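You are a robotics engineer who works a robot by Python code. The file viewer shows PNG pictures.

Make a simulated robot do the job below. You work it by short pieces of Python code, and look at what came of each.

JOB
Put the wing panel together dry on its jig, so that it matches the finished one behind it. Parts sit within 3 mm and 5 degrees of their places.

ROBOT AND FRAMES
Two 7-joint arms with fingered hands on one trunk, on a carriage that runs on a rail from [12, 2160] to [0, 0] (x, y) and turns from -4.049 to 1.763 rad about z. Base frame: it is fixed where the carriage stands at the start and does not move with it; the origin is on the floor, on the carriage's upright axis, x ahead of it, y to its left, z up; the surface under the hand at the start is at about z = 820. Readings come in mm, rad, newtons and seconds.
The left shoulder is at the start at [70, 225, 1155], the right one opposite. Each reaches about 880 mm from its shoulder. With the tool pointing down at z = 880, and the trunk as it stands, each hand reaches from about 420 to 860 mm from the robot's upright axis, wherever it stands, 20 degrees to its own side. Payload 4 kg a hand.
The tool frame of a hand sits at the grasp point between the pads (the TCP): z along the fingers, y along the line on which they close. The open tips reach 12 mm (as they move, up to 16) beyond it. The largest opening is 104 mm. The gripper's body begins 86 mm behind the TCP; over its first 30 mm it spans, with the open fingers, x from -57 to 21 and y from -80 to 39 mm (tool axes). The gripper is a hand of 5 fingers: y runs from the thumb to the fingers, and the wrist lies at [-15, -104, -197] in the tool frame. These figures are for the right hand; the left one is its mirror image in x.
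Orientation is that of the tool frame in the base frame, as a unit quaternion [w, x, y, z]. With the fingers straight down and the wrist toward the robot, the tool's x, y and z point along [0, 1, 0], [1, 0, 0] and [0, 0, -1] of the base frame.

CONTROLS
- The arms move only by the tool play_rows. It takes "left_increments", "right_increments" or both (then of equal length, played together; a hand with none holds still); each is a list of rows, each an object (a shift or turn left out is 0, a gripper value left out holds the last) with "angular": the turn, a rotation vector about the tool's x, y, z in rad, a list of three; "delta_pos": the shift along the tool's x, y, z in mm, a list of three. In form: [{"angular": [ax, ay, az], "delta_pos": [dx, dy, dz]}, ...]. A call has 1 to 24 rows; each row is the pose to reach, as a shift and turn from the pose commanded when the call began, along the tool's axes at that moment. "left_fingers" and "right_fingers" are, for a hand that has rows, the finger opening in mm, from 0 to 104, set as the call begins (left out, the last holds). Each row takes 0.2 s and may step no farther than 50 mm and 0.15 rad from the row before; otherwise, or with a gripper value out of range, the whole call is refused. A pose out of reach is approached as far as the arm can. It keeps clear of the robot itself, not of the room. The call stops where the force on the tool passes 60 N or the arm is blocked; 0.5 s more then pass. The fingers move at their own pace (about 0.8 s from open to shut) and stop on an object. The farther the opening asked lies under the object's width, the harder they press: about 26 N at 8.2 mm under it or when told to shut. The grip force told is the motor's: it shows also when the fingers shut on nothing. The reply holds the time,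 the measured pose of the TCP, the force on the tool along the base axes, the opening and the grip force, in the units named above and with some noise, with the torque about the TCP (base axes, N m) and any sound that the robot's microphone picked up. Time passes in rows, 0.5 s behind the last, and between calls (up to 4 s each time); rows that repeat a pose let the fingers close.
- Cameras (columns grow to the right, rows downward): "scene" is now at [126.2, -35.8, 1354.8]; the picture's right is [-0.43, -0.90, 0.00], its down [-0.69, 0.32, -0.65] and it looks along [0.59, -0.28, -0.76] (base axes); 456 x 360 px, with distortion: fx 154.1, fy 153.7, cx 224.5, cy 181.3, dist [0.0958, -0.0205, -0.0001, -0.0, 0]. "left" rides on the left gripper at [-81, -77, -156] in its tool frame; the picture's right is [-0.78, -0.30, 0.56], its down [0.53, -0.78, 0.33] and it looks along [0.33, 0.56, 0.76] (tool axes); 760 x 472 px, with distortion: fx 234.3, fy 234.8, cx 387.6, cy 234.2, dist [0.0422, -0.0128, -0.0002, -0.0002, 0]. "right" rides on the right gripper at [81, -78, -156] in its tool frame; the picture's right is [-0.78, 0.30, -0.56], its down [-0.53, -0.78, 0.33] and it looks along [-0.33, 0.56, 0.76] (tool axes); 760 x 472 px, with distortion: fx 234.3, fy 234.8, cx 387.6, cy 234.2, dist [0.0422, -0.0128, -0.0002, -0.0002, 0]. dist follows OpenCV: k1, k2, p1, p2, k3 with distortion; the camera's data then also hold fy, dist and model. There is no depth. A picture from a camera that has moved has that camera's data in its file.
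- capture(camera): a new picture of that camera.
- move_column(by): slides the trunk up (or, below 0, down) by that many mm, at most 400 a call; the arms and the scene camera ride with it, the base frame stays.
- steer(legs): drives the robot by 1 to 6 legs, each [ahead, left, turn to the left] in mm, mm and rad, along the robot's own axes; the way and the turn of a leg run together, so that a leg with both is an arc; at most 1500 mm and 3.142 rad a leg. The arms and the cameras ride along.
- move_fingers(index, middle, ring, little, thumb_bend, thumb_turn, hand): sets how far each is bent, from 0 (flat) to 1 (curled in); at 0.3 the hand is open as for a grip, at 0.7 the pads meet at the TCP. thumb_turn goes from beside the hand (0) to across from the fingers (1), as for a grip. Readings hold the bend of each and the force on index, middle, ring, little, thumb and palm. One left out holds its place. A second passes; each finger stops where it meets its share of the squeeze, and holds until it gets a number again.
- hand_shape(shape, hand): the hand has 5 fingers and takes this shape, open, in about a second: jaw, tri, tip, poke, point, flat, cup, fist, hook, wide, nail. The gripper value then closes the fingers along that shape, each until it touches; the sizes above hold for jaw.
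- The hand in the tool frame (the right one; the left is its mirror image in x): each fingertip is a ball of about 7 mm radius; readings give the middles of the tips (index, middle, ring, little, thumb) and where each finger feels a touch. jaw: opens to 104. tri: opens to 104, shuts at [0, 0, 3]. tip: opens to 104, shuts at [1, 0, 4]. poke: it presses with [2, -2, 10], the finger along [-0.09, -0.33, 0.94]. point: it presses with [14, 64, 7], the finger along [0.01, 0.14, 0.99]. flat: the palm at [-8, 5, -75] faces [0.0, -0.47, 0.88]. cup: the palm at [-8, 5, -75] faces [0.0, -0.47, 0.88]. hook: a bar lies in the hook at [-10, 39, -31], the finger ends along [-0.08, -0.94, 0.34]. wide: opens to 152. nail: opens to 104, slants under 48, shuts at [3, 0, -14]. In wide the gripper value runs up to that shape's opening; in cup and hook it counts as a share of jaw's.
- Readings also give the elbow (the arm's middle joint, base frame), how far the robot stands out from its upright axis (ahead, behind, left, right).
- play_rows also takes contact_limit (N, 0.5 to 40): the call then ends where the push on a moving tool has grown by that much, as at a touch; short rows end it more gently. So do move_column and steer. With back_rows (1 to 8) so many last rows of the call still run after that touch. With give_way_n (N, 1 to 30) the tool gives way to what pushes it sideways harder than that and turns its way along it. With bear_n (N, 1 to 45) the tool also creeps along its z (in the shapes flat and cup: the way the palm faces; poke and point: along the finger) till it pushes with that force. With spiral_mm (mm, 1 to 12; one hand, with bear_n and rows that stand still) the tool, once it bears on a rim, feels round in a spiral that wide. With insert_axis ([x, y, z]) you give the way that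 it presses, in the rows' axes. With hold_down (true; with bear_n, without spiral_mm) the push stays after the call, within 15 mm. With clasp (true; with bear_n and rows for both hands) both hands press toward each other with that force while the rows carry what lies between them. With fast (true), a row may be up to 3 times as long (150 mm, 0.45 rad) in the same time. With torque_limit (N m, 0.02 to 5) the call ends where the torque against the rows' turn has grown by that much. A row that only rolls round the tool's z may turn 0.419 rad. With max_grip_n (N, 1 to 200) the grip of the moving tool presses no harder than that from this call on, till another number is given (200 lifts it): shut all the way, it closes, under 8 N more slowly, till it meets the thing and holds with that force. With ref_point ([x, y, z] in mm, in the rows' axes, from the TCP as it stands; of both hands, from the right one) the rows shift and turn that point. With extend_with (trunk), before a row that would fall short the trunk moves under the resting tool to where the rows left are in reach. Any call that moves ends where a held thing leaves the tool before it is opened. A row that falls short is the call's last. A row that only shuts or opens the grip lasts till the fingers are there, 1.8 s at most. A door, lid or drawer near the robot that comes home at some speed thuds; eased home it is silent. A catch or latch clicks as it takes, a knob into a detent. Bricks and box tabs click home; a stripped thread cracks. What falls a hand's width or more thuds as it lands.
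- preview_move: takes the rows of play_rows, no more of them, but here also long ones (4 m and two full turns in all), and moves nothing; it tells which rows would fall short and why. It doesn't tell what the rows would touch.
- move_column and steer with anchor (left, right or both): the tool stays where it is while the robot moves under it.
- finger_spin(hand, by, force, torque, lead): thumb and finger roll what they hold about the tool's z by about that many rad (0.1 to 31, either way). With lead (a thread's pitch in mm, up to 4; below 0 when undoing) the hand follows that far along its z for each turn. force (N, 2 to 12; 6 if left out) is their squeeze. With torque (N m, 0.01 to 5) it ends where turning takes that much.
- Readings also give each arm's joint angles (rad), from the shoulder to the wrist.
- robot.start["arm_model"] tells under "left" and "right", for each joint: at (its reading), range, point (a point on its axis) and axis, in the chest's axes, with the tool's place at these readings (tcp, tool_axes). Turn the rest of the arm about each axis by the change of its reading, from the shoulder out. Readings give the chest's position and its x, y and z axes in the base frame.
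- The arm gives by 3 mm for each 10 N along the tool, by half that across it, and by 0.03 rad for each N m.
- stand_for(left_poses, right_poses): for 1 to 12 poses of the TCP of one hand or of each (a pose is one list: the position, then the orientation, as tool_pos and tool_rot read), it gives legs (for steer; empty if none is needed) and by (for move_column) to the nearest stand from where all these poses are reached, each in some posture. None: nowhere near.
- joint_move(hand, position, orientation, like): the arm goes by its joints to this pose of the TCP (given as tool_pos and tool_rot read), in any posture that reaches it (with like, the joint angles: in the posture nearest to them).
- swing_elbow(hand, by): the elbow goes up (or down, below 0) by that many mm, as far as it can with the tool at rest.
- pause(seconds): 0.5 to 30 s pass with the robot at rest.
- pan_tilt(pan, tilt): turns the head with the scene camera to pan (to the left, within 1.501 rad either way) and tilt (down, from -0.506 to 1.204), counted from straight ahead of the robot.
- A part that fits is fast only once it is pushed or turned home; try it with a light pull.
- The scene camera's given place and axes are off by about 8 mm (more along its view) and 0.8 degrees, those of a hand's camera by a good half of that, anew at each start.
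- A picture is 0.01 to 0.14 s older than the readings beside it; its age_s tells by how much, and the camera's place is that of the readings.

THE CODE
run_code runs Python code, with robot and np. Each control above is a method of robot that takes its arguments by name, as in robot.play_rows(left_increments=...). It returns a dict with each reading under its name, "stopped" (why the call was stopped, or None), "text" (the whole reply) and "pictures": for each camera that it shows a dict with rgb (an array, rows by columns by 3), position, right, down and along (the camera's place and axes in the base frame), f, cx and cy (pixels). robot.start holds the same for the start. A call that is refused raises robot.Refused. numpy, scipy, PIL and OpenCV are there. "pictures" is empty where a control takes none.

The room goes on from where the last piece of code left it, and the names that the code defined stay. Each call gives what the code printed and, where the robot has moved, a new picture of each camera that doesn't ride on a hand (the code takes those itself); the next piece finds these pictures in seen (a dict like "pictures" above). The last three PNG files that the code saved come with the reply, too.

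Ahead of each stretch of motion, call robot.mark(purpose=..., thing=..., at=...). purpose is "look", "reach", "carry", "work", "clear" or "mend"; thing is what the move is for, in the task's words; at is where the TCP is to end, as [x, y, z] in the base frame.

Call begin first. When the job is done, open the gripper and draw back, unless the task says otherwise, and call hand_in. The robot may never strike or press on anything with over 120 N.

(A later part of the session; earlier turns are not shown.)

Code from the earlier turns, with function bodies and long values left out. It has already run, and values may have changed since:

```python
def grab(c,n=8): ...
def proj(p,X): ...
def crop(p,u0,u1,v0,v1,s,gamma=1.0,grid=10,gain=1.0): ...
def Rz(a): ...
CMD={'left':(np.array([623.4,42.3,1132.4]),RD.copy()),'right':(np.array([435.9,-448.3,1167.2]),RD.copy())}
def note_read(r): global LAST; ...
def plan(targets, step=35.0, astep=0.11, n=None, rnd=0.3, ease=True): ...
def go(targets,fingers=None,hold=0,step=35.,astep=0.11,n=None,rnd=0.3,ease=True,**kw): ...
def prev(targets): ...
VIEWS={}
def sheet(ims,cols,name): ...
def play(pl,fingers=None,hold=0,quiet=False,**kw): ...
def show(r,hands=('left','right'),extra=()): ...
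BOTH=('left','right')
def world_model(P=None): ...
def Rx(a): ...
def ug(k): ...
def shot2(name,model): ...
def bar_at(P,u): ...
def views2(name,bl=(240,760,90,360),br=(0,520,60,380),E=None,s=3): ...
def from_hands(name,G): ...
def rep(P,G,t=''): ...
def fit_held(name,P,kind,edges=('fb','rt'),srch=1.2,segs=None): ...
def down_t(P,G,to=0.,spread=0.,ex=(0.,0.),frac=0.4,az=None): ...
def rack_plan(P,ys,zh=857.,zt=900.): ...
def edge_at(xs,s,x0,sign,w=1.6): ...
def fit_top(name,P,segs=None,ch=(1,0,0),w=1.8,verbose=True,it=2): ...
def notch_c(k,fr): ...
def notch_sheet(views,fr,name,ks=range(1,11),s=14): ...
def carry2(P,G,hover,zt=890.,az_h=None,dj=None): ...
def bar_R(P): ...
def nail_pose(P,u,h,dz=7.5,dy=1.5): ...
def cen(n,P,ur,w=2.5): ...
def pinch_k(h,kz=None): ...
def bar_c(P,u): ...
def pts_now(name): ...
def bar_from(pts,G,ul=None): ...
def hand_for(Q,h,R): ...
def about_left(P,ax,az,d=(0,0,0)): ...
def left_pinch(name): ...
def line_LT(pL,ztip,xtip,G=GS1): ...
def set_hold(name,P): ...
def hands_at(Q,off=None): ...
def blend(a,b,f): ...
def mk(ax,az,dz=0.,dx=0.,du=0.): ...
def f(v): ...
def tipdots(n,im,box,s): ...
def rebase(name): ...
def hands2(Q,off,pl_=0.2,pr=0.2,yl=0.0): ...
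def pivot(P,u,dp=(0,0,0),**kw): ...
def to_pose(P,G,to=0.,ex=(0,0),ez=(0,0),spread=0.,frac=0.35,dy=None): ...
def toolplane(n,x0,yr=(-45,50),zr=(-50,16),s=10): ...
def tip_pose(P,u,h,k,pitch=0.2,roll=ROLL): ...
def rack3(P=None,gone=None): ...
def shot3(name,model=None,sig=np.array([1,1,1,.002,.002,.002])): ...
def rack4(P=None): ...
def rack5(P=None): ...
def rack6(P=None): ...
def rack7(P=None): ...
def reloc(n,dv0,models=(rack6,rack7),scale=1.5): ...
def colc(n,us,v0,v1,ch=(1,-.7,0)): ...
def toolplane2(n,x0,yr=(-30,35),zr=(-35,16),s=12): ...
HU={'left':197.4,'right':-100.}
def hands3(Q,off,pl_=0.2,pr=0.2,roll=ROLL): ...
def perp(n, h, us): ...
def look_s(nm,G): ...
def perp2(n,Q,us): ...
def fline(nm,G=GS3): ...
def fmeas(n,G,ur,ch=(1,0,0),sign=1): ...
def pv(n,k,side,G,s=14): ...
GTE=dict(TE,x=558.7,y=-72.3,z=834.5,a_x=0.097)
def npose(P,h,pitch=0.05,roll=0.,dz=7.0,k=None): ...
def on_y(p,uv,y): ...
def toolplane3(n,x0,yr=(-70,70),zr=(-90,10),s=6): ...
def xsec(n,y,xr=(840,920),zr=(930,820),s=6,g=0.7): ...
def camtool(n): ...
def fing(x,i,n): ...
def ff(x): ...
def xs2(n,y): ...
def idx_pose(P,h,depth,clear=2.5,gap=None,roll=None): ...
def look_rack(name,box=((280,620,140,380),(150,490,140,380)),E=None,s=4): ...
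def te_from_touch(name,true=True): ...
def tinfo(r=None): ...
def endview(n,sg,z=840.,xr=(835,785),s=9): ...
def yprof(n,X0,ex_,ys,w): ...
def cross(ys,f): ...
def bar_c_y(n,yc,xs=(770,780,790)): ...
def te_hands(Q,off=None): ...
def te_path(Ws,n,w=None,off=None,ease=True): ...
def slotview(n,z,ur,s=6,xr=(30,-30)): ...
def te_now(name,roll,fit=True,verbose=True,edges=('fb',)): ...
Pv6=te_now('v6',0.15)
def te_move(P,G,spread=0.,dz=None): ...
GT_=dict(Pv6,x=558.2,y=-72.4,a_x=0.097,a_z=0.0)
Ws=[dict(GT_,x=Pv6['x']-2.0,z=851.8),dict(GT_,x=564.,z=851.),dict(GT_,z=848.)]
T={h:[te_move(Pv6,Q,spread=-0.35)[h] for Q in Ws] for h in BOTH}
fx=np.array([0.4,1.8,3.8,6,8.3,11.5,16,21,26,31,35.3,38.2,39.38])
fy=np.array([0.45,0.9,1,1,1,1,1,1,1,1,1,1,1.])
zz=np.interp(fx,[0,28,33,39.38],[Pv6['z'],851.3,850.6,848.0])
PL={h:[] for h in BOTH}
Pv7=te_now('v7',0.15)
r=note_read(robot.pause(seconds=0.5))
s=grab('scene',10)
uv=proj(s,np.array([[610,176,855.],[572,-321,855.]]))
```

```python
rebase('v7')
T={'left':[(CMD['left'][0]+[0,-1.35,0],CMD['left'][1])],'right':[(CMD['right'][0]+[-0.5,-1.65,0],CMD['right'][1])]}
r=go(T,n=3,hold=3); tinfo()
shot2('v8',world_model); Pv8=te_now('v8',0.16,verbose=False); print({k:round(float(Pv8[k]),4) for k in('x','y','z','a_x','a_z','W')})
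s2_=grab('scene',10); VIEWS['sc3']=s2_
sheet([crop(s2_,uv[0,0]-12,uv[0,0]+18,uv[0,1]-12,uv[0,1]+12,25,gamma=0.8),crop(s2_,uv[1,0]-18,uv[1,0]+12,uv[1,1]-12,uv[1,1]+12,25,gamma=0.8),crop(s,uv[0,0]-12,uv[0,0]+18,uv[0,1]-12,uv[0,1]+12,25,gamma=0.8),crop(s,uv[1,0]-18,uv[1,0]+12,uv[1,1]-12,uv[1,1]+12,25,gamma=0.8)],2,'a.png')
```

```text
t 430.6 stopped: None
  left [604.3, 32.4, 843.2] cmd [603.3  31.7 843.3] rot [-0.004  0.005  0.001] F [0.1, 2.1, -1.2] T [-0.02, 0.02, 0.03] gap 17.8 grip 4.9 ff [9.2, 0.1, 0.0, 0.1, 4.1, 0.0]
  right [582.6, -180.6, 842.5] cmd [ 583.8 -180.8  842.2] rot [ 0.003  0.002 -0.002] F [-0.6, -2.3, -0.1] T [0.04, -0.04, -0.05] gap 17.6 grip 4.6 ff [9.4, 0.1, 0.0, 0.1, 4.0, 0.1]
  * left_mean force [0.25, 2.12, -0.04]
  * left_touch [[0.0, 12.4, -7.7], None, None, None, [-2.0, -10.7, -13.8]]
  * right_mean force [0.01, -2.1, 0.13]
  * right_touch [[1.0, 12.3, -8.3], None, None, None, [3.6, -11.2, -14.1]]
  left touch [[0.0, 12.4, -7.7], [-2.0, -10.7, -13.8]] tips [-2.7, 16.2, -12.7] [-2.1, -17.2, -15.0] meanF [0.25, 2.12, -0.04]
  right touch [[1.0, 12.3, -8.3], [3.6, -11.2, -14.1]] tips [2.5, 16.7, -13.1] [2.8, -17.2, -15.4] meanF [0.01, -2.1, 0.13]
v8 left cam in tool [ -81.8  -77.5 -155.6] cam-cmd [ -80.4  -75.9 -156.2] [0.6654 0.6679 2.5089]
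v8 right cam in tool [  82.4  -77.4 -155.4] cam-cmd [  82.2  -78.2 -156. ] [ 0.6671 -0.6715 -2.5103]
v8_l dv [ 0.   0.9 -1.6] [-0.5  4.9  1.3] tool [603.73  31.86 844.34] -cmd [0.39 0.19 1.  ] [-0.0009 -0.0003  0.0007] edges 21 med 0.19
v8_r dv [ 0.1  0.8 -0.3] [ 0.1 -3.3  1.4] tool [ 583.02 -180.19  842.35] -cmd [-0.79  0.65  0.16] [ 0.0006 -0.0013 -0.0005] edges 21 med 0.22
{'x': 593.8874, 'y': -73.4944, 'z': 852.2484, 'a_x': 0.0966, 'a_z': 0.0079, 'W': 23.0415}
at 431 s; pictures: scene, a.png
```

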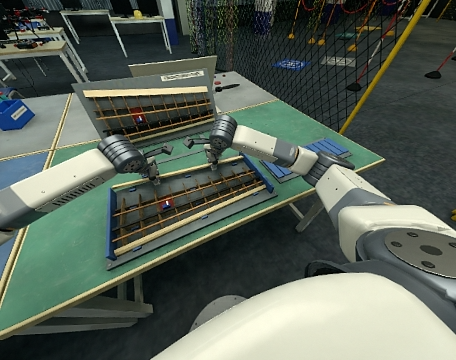

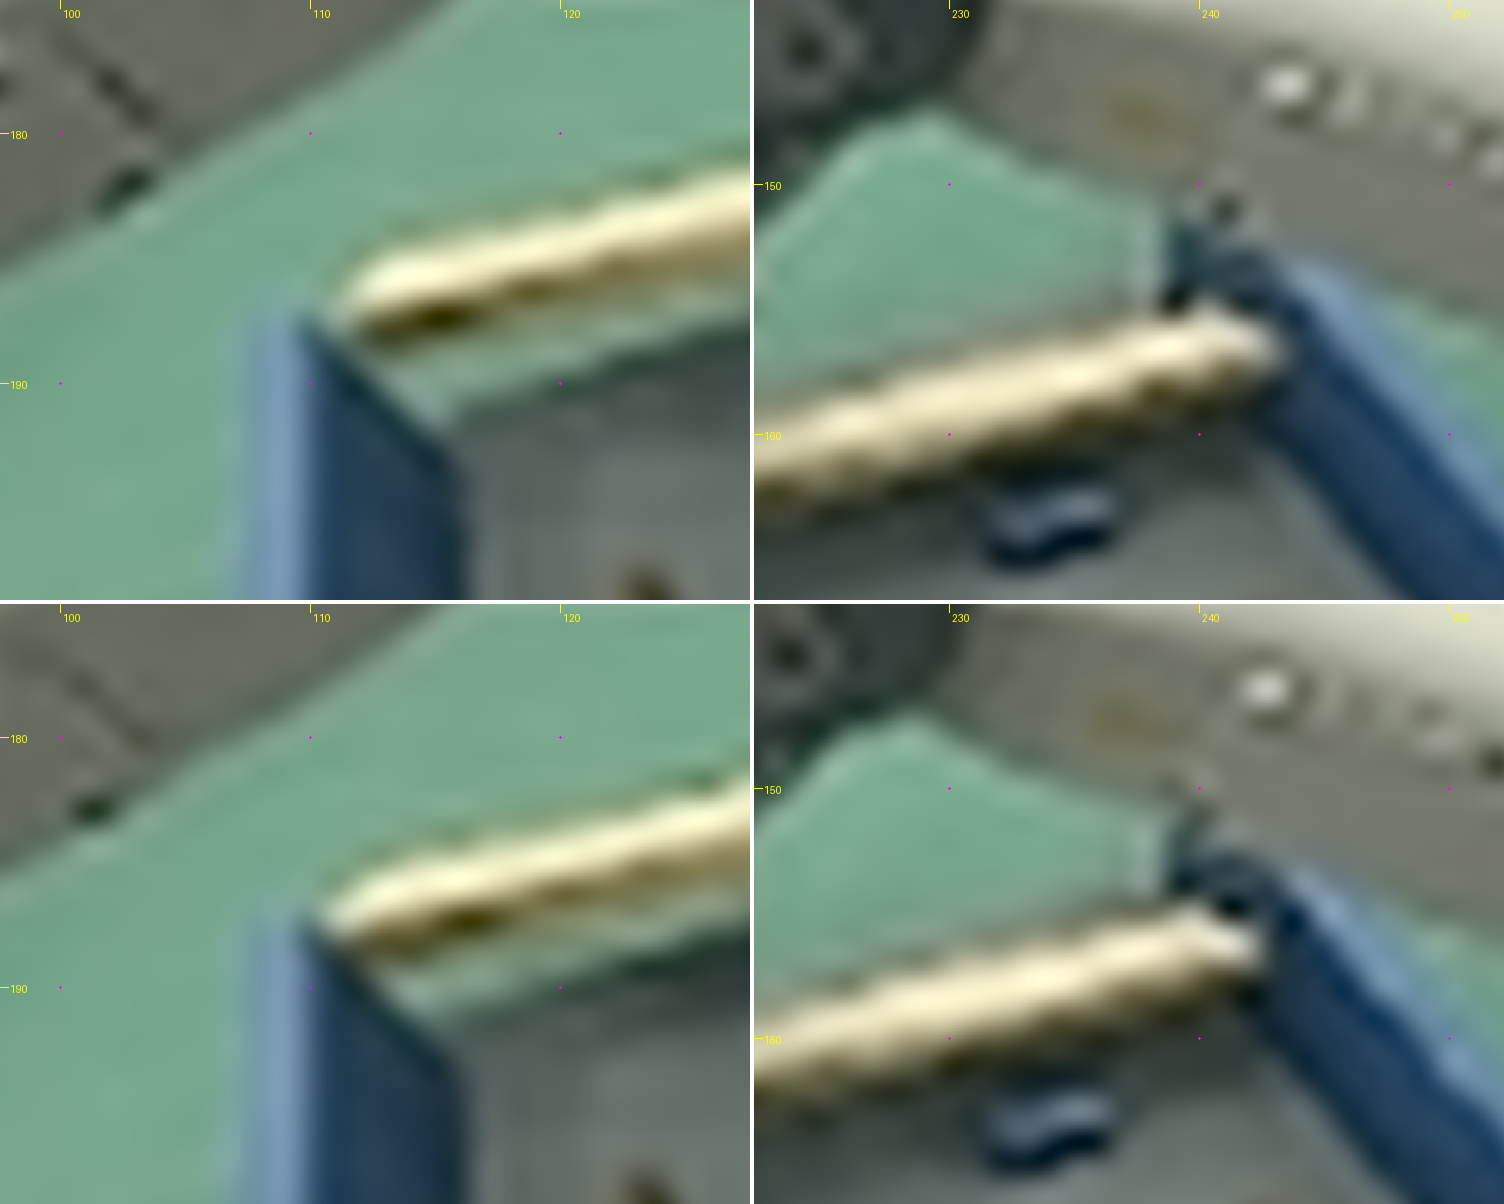

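```python
rebase('v8')
def te_rows(P,fx,fy,zz,ytgt,spread,ax=0.097):
    PL={h:[] for h in BOTH}
    for a,b,z in zip(fx,fy,zz):
        f=min(1,a/max(fx[-1],1e-6)); Q=dict(P,x=P['x']-a,y=P['y']+b*(ytgt-P['y']),z=z,a_x=P['a_x']+(ax-P['a_x'])*f,a_z=P['a_z']*(1-f))
        M_=te_move(P,Q,spread=spread*b)
        for h in BOTH: PL[h].append(M_[h])
    return PL
D=Pv8['x']-558.3; fx=np.array([0.3,1.5,3,4.5,6.5,9.5,14,19,24,28.5,32.3,34.8,D]); fy=np.r_[0.5,np.ones(12)]
zz=np.interp(fx,[0,26,30,D],[Pv8['z'],851.5,850.8,848.2])
r=play(te_rows(Pv8,fx,fy,zz,-73.8,0.3),hold=2,contact_limit=3.0); tinfo()
shot2('v9',world_model); Pv9=te_now('v9',0.16); rep(Pv9,dict(GTE,x=558.3))
sheet([slotview('v9_l',846.5,(260,-40)),slotview('v9_r',846.5,(40,-260))],1,'c.png')
views2('v9',bl=(200,760,100,440),br=(0,580,100,440),s=3)
```

```text
t 433.8 stopped: None
  left [567.7, 30.4, 836.9] cmd [568.2  31.9 839.5] rot [-0.003  0.008 -0.002] F [0.0, 0.3, 1.0] T [-0.05, 0.01, -0.03] gap 17.9 grip 4.5 ff [9.9, 0.0, 0.0, 0.0, 4.4, 0.1]
  right [547.3, -181.1, 839.3] cmd [ 547.4 -180.8  839.1] rot [0.005 0.006 0.   ] F [0.7, -0.3, -0.7] T [0.01, -0.02, 0.01] gap 17.6 grip 5.0 ff [9.1, 0.0, 0.1, 0.0, 4.1, 0.0]
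  * left_mean force [0.42, 0.33, -0.09]
  * left_touch [[-0.5, 12.2, -8.4], None, None, None, [-1.4, -11.8, -14.3]]
  * right_mean force [0.0, -0.04, -0.32]
  * right_touch [[1.2, 12.0, -8.0], None, None, None, [3.2, -10.4, -14.0]]
  left touch [[-0.5, 12.2, -8.4], [-1.4, -11.8, -14.3]] tips [-2.7, 16.2, -12.7] [-2.1, -17.2, -15.0] meanF [0.42, 0.33, -0.09]
  right touch [[1.2, 12.0, -8.0], [3.2, -10.4, -14.0]] tips [2.5, 16.7, -13.1] [2.8, -17.2, -15.4] meanF [0.0, -0.04, -0.32]
v9 left cam in tool [ -80.7  -77.1 -156.8] cam-cmd [ -81.3  -76.3 -155. ] [0.663  0.6609 2.5112]
v9 right cam in tool [  79.7  -78.1 -154.5] cam-cmd [  78.8  -77.1 -155.5] [ 0.6668 -0.6633 -2.5099]
v9_l dv [ 1.5  1.2 -0.7] [-1.8  8.6 -0.8] tool [567.35  30.82 837.81] -cmd [-0.83 -1.03 -1.68] [0.0022 0.0026 0.0003] edges 20 med 0.15
v9_r dv [-2.3 -0.4 -0.8] [-3.4 -7.2  0. ] tool [ 547.26 -181.41  838.31] -cmd [-0.13 -0.61 -0.82] [-0.0022 -0.0003  0.0001] edges 23 med 0.19
by hands {'x': 558.2126, 'y': -74.5509, 'z': 846.9471, 'a_x': 0.0881, 'a_z': -0.004}
{'x': (557.73, 0.03), 'a_x': (0.0946, 0.0006), 'W': (23.19, 0.07), 'hf': (8.61, 0.1)}
{'x': (557.63, 0.03), 'a_x': (0.0926, 0.0006), 'W': (23.31, 0.06), 'hf': (8.63, 0.1)}
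{'x': (557.78, 0.02), 'a_x': (0.094, 0.0005), 'W': (23.08, 0.05)}
   v9_lfb0 v9_l:-0.15
   v9_lft0 v9_l:0.37
   v9_lrt0 v9_l:0.07
   v9_lfb1 v9_l:-0.14
   v9_lft1 v9_l:0.34
   v9_lrt1 v9_l:-0.03
   v9_lfb2 v9_l:-0.08
   v9_lft2 v9_l:0.30
   v9_lrt2 v9_l:-0.10
   v9_rfb0 v9_r:-0.26
   v9_rft0 v9_r:0.25
   v9_rrt0 v9_r:-0.09
   v9_rfb1 v9_r:-0.31
   v9_rft1 v9_r:0.18
   v9_rrt1 v9_r:-0.02
   v9_rfb2 v9_r:-0.47
   v9_rft2 v9_r:0.06
   v9_rrt2 v9_r:0.12
 dx root/tip -1.20 0.15 dz root/tip 11.6 13.3 dy -2.3
at 434 s; pictures: scene, c.png, a.png, b.png
```

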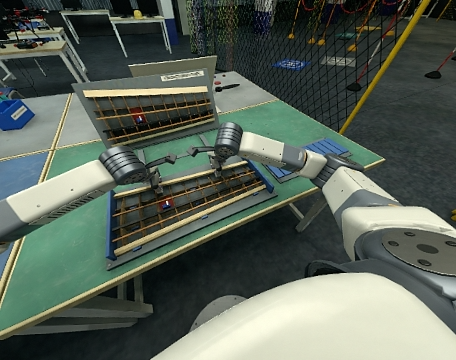

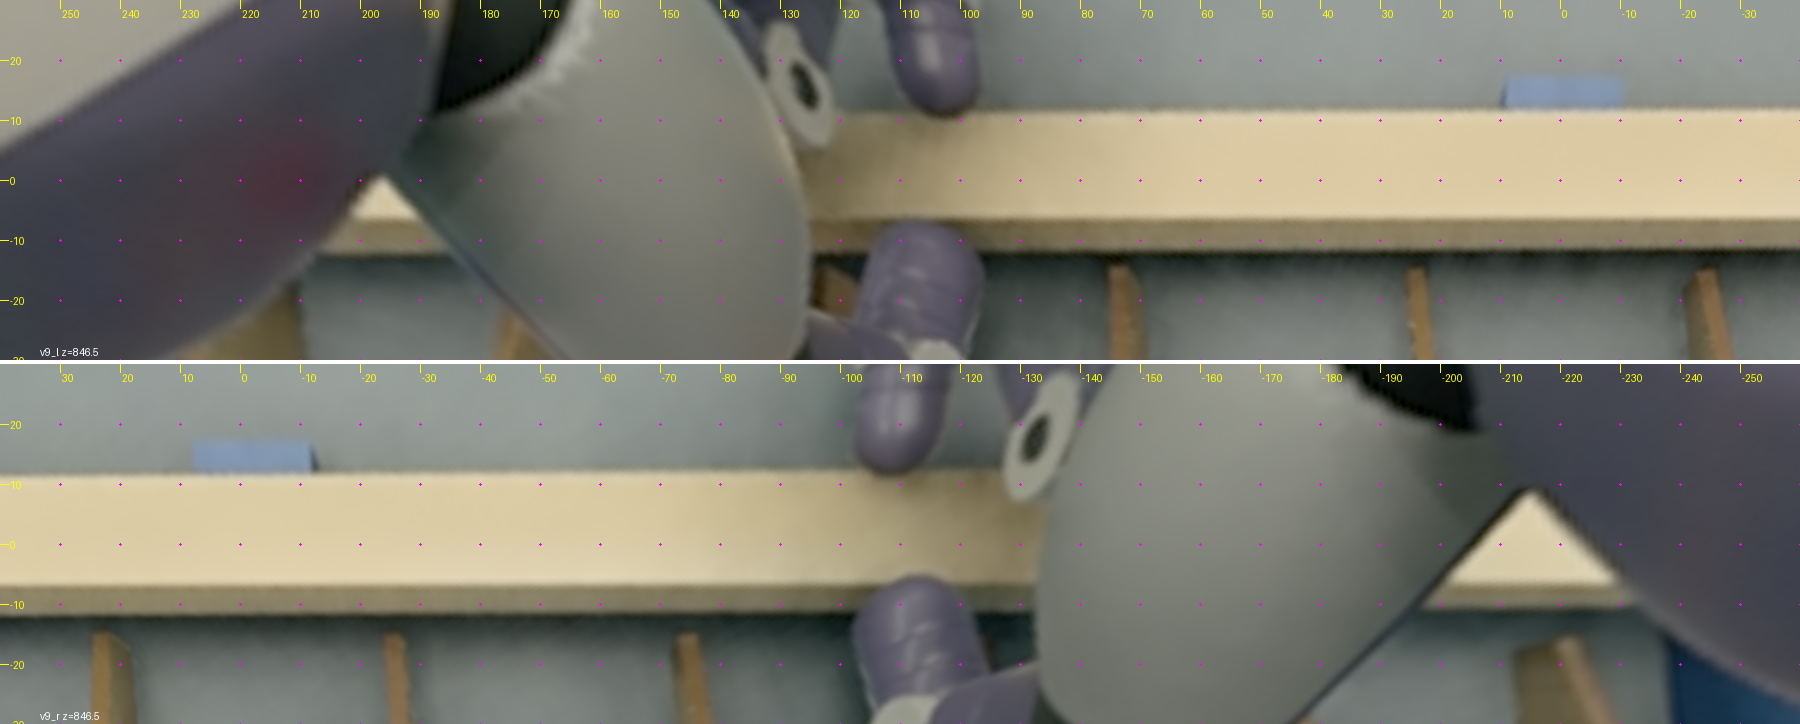

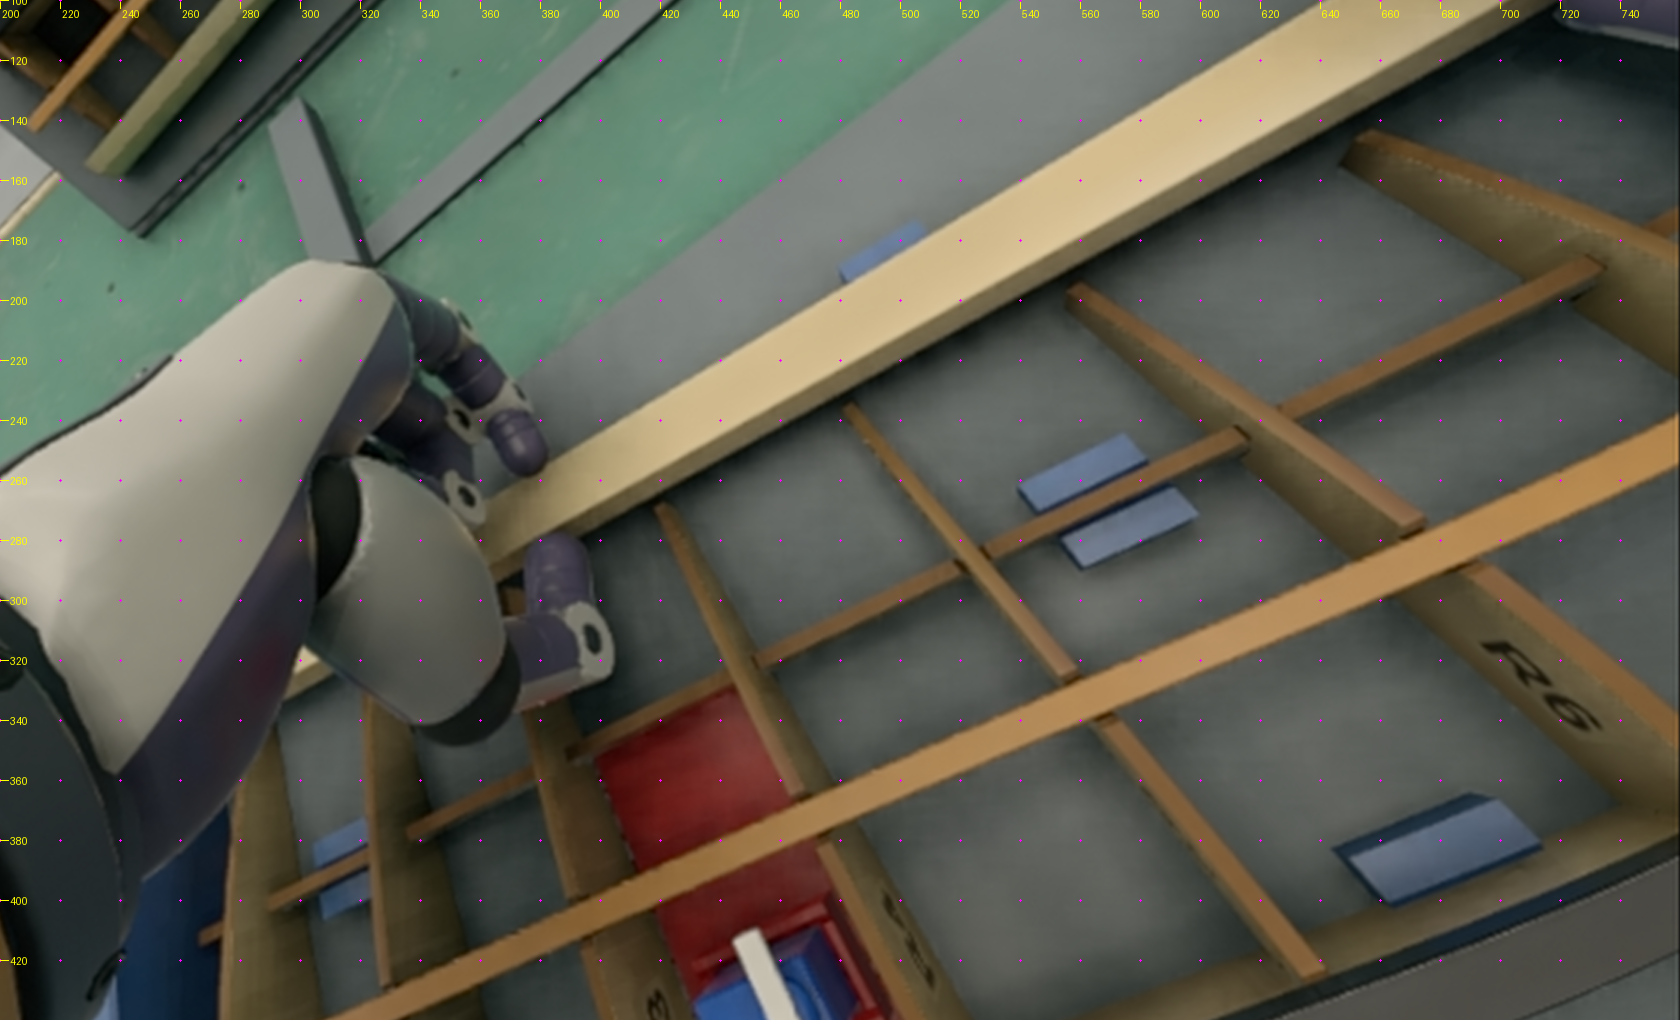

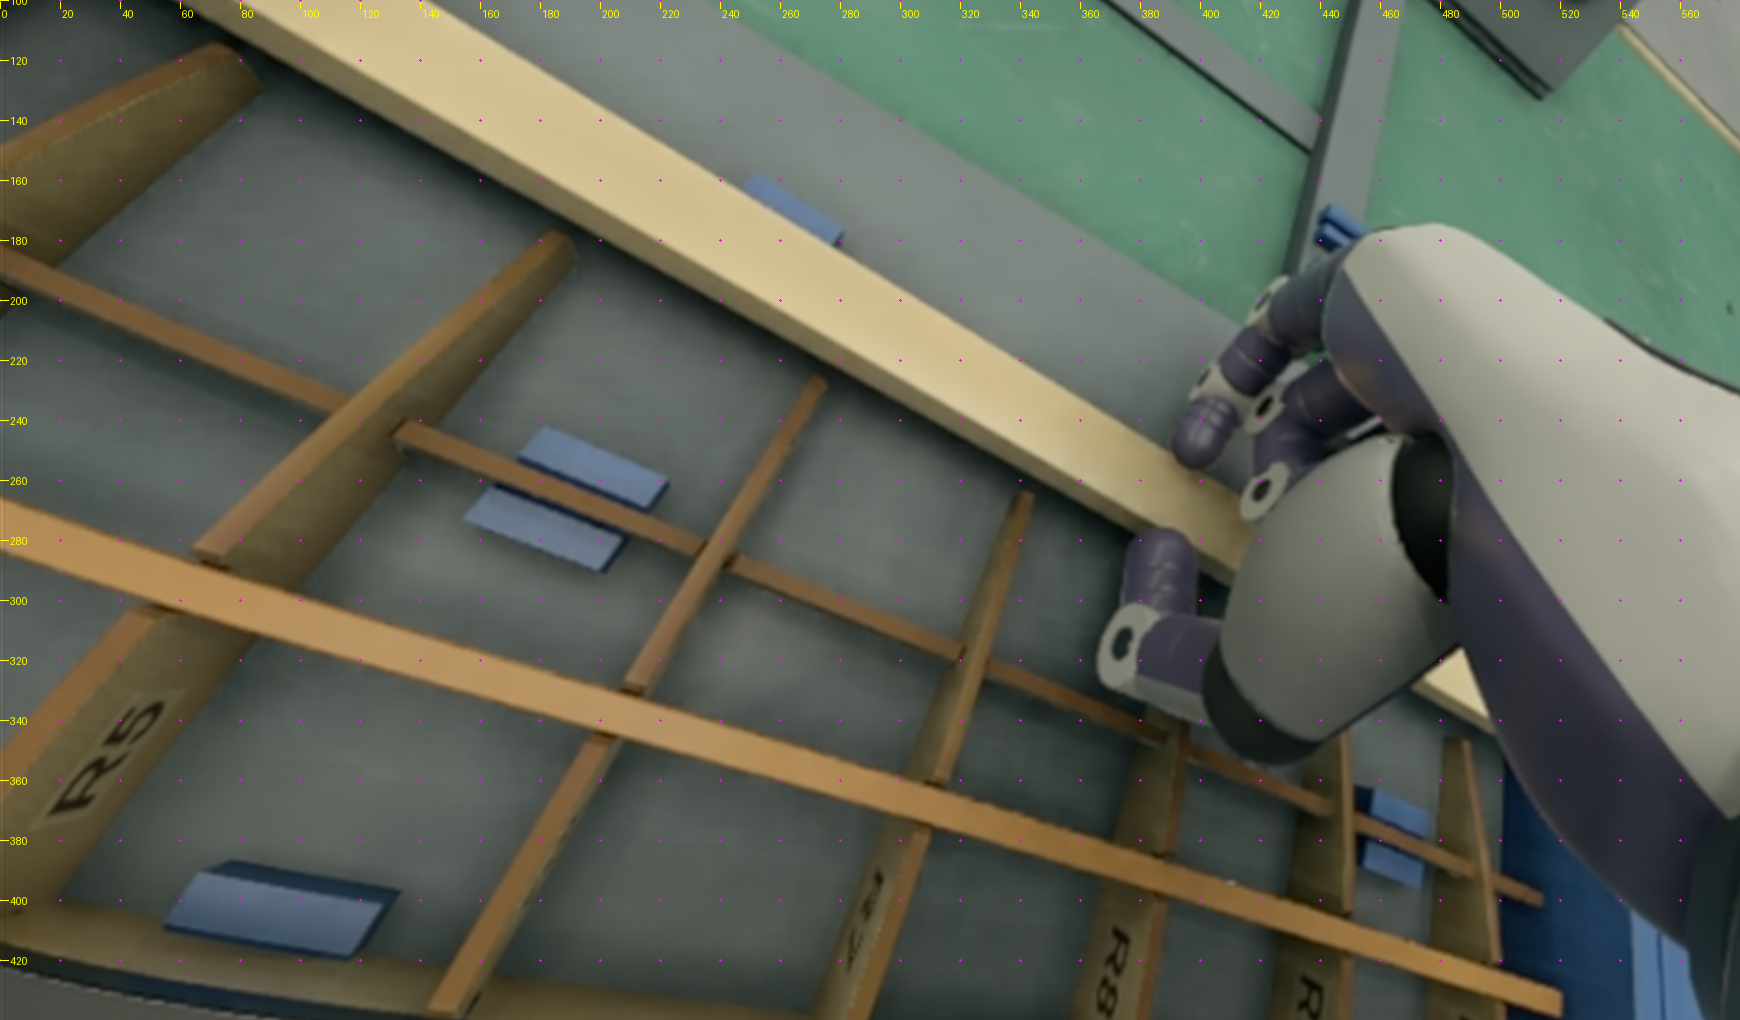

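```python
rebase('v9')
T={}
for h,dx,dz in (('left',0.1,-9.6),('right',-0.6,-10.2)):
    p,R=CMD[h]; T[h]=[(p+[dx,0.25,-0.8 if h=='left' else -1.3],R),(p+[dx,0.25,dz],R)]
PL={h:[T[h][0]]+[(T[h][0][0]+(T[h][1][0]-T[h][0][0])*f,T[h][0][1]) for f in np.linspace(0,1,8)[1:]] for h in BOTH}
r=play(PL,hold=2,contact_limit=2.0); tinfo()
shot2('va',world_model); Pva=te_now('va',0.16); rep(Pva,dict(GTE,x=558.3))
sheet([slotview('va_l',840,(260,-40)),slotview('va_r',840,(40,-260))],1,'c.png')
views2('va',bl=(200,760,100,440),br=(0,580,100,440),s=3)
```

```text
t 436.2 stopped: stopped in row 10 (left hand): the force on the tool changed by as much as was asked; the commanded pose now lies on the row's line, as far along as the tool got
  left [567.3, 31.3, 829.1] cmd [567.4  31.1 829.1] rot [-0.004  0.007 -0.001] F [0.4, -0.7, -0.5] T [0.0, 0.01, 0.01] gap 17.9 grip 5.3 ff [9.5, 0.1, 0.1, 0.0, 4.4, 0.0]
  right [545.8, -182.3, 829.0] cmd [ 546.7 -181.2  829. ] rot [0.007 0.007 0.   ] F [0.8, 0.3, 0.3] T [0.04, -0.04, 0.0] gap 17.6 grip 5.4 ff [10.1, 0.0, 0.1, 0.0, 4.2, 0.1]
  * left_mean force [-0.14, -1.11, 0.18]
  * left_touch [[0.1, 11.9, -8.6], None, None, None, [-1.9, -10.8, -13.7]]
  * right_mean force [0.39, 1.96, 0.0]
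  * right_touch [[0.8, 12.6, -8.4], None, None, None, [3.6, -10.8, -13.9]]
  left touch [[0.1, 11.9, -8.6], [-1.9, -10.8, -13.7]] tips [-2.7, 16.2, -12.7] [-2.1, -17.2, -15.0] meanF [-0.14, -1.11, 0.18]
  right touch [[0.8, 12.6, -8.4], [3.6, -10.8, -13.9]] tips [3.5, 15.8, -13.9] [2.8, -17.2, -15.4] meanF [0.39, 1.96, 0.0]
va left cam in tool [ -80.   -79.  -155.4] cam-cmd [ -79.1  -78.2 -156.3] [0.6647 0.6671 2.5093]
va right cam in tool [  83.2  -78.4 -156.4] cam-cmd [  81.   -78.  -157.4] [ 0.6616 -0.6637 -2.5121]
va_l dv [ 1.5 -0.7 -0.5] [-1.9  7.9 -0.1] tool [567.17  31.25 829.37] -cmd [-0.28  0.18  0.27] [ 0.0011 -0.0021 -0.0002] edges 20 med 0.18
va_r dv [-0.6  0.7  0.8] [-2.1 -5.3  1.5] tool [ 545.88 -181.1   828.95] -cmd [-0.78  0.06 -0.05] [0.0025 0.0024 0.0008] edges 20 med 0.16
by hands {'x': 557.4376, 'y': -74.1956, 'z': 838.0517, 'a_x': 0.0936, 'a_z': 0.0004}
{'x': (557.02, 0.03), 'a_x': (0.1001, 0.0006), 'W': (23.05, 0.07), 'hf': (8.33, 0.1)}
{'x': (557.0, 0.03), 'a_x': (0.0985, 0.0006), 'W': (23.14, 0.07), 'hf': (8.38, 0.1)}
{'x': (557.07, 0.02), 'a_x': (0.0994, 0.0004), 'W': (23.0, 0.04)}
   va_lfb0 va_l:-0.16
   va_lft0 va_l:0.15
   va_lrt0 va_l:0.14
   va_lfb1 va_l:-0.12
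   va_lft1 va_l:0.14
   va_lrt1 va_l:-0.00
   va_lfb2 va_l:-0.02
   va_lft2 va_l:0.12
   va_lrt2 va_l:-0.04
   va_rfb0 va_r:-0.09
   va_rft0 va_r:0.16
   va_rrt0 va_r:-0.02
   va_rfb1 va_r:-0.16
   va_rft1 va_r:0.11
   va_rrt1 va_r:-0.01
   va_rfb2 va_r:-0.30
   va_rft2 va_r:0.07
   va_rrt2 va_r:0.03
 dx root/tip -0.69 -1.77 dz root/tip 3.6 3.5 dy -1.9
at 436 s; pictures: scene, c.png, a.png, b.png
```

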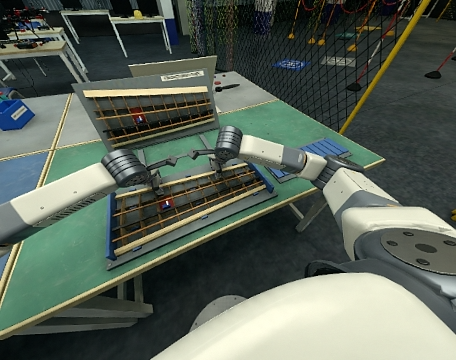

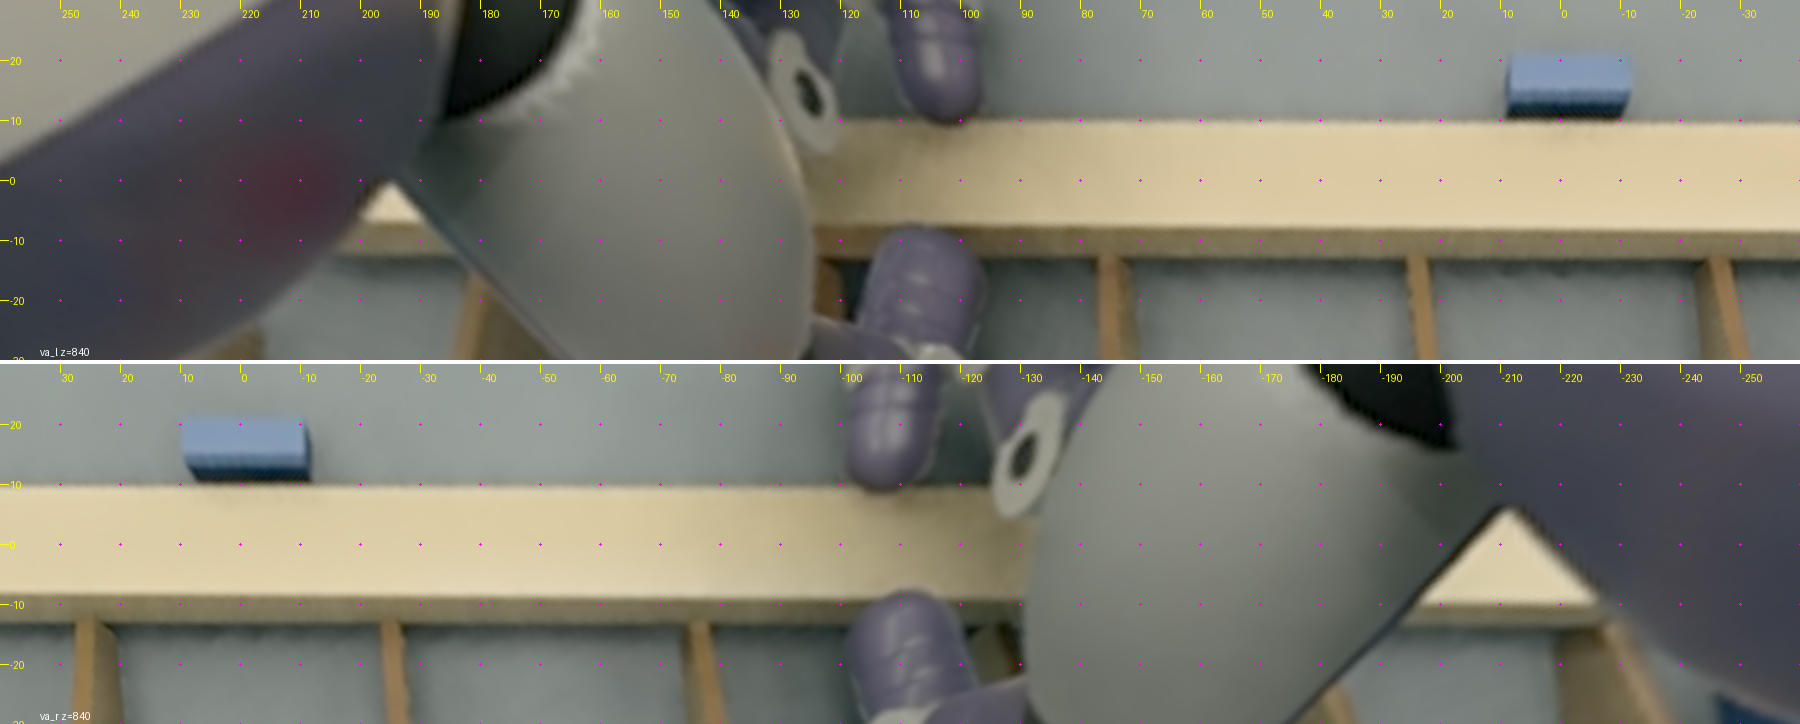

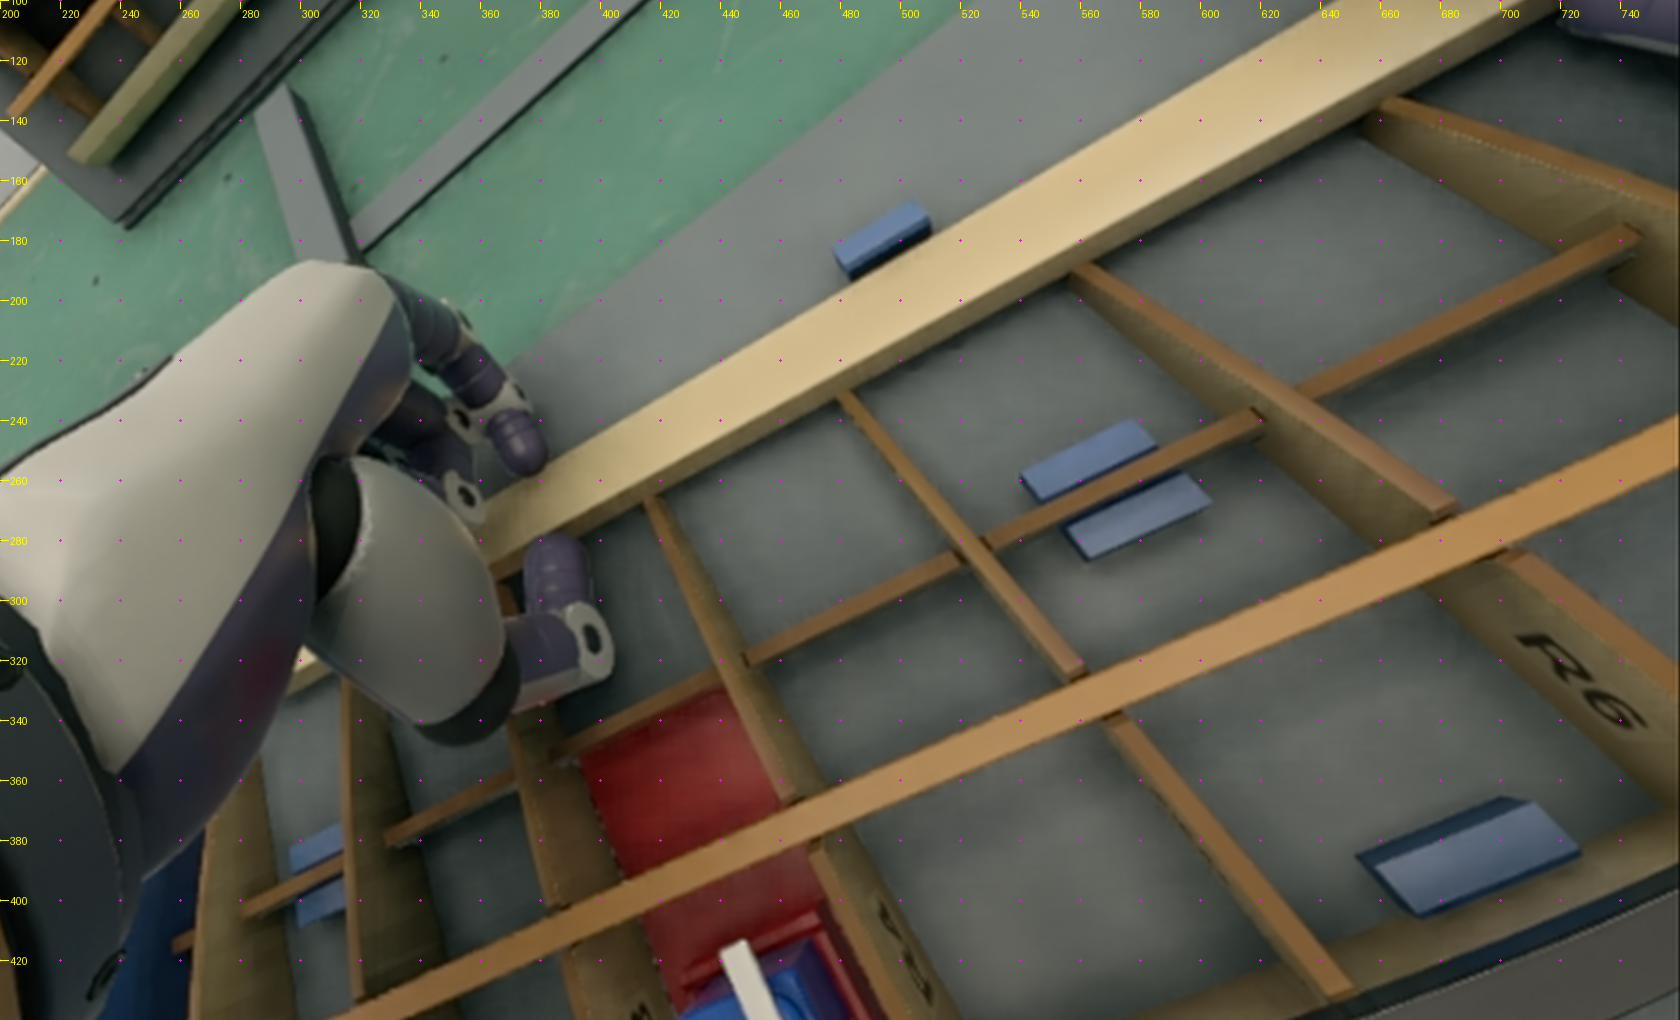

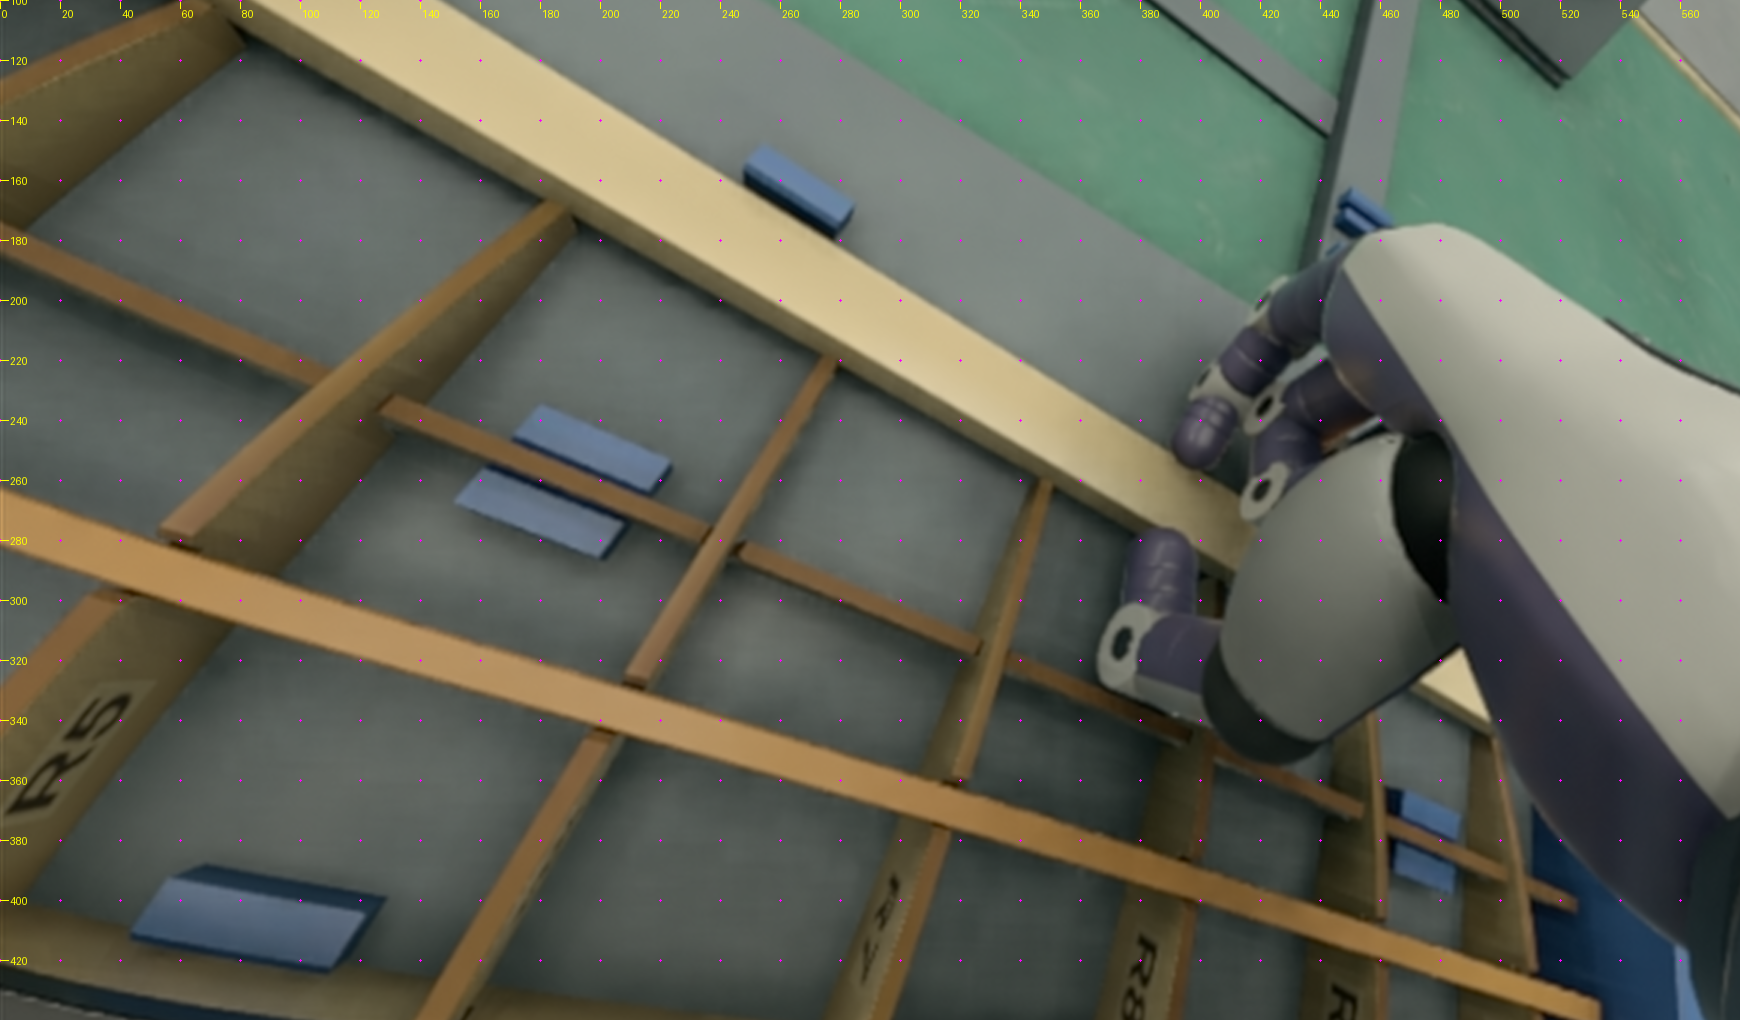

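```python
rebase('va')
T={'left':[(CMD['left'][0]+[0.5,0.1,-0.9],CMD['left'][1])],'right':[(CMD['right'][0]+[1.1,0.6,-0.7],CMD['right'][1])]}
r=go(T,n=2,hold=1); tinfo()
shot2('vb',world_model); Pvb=te_now('vb',0.16,verbose=False); rep(Pvb,dict(GTE,x=558.3))
sheet([slotview('vb_l',840,(260,-40)),slotview('vb_r',840,(40,-260))],1,'c.png')
```

```text
t 437.0 stopped: None
  left [567.1, 32.3, 828.7] cmd [567.7  31.4 828.5] rot [-0.005  0.009 -0.001] F [0.4, -1.4, 0.6] T [0.0, -0.02, 0.01] gap 17.9 grip 4.8 ff [10.6, 0.0, 0.0, 0.1, 4.5, 0.0]
  right [546.4, -182.3, 829.4] cmd [ 547.  -180.5  828.3] rot [ 0.006  0.003 -0.001] F [0.3, 0.1, 1.8] T [0.0, -0.08, -0.02] gap 17.6 grip 4.9 ff [11.4, 0.0, 0.0, 0.1, 4.8, 0.1]
  * left_touch [[0.2, 12.4, -9.2], None, None, None, [-1.9, -10.6, -13.8]]
  * right_touch [[0.5, 14.7, -8.3], None, None, None, [2.3, -10.2, -14.8]]
  left touch [[0.2, 12.4, -9.2], [-1.9, -10.6, -13.8]] tips [-2.7, 16.2, -12.7] [-2.1, -17.2, -15.0] meanF None
  right touch [[0.5, 14.7, -8.3], [2.3, -10.2, -14.8]] tips [3.5, 15.8, -13.9] [2.0, -17.5, -14.8] meanF None
vb left cam in tool [ -80.3  -78.2 -155.4] cam-cmd [ -78.4  -77.6 -156.8] [0.6625 0.6647 2.5097]
vb right cam in tool [  81.7  -77.1 -154.5] cam-cmd [  79.   -77.1 -156.4] [ 0.6651 -0.6687 -2.5104]
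vb_l dv [ 1.8 -0.2 -0.5] [-3.   7.7  0.8] tool [567.46  31.8  828.75] -cmd [-0.21  0.44  0.28] [-0.0007 -0.0008 -0.0005] edges 20 med 0.17
vb_r dv [-2.4 -0.4 -1.1] [-2.2 -7.7  0.3] tool [ 547.25 -180.52  828.62] -cmd [ 0.27 -0.02  0.37] [-0.001  -0.0031 -0.0007] edges 20 med 0.18
 dx root/tip -1.00 0.10 dz root/tip 2.9 3.3 dy -1.3
at 437 s; pictures: scene, c.png
```

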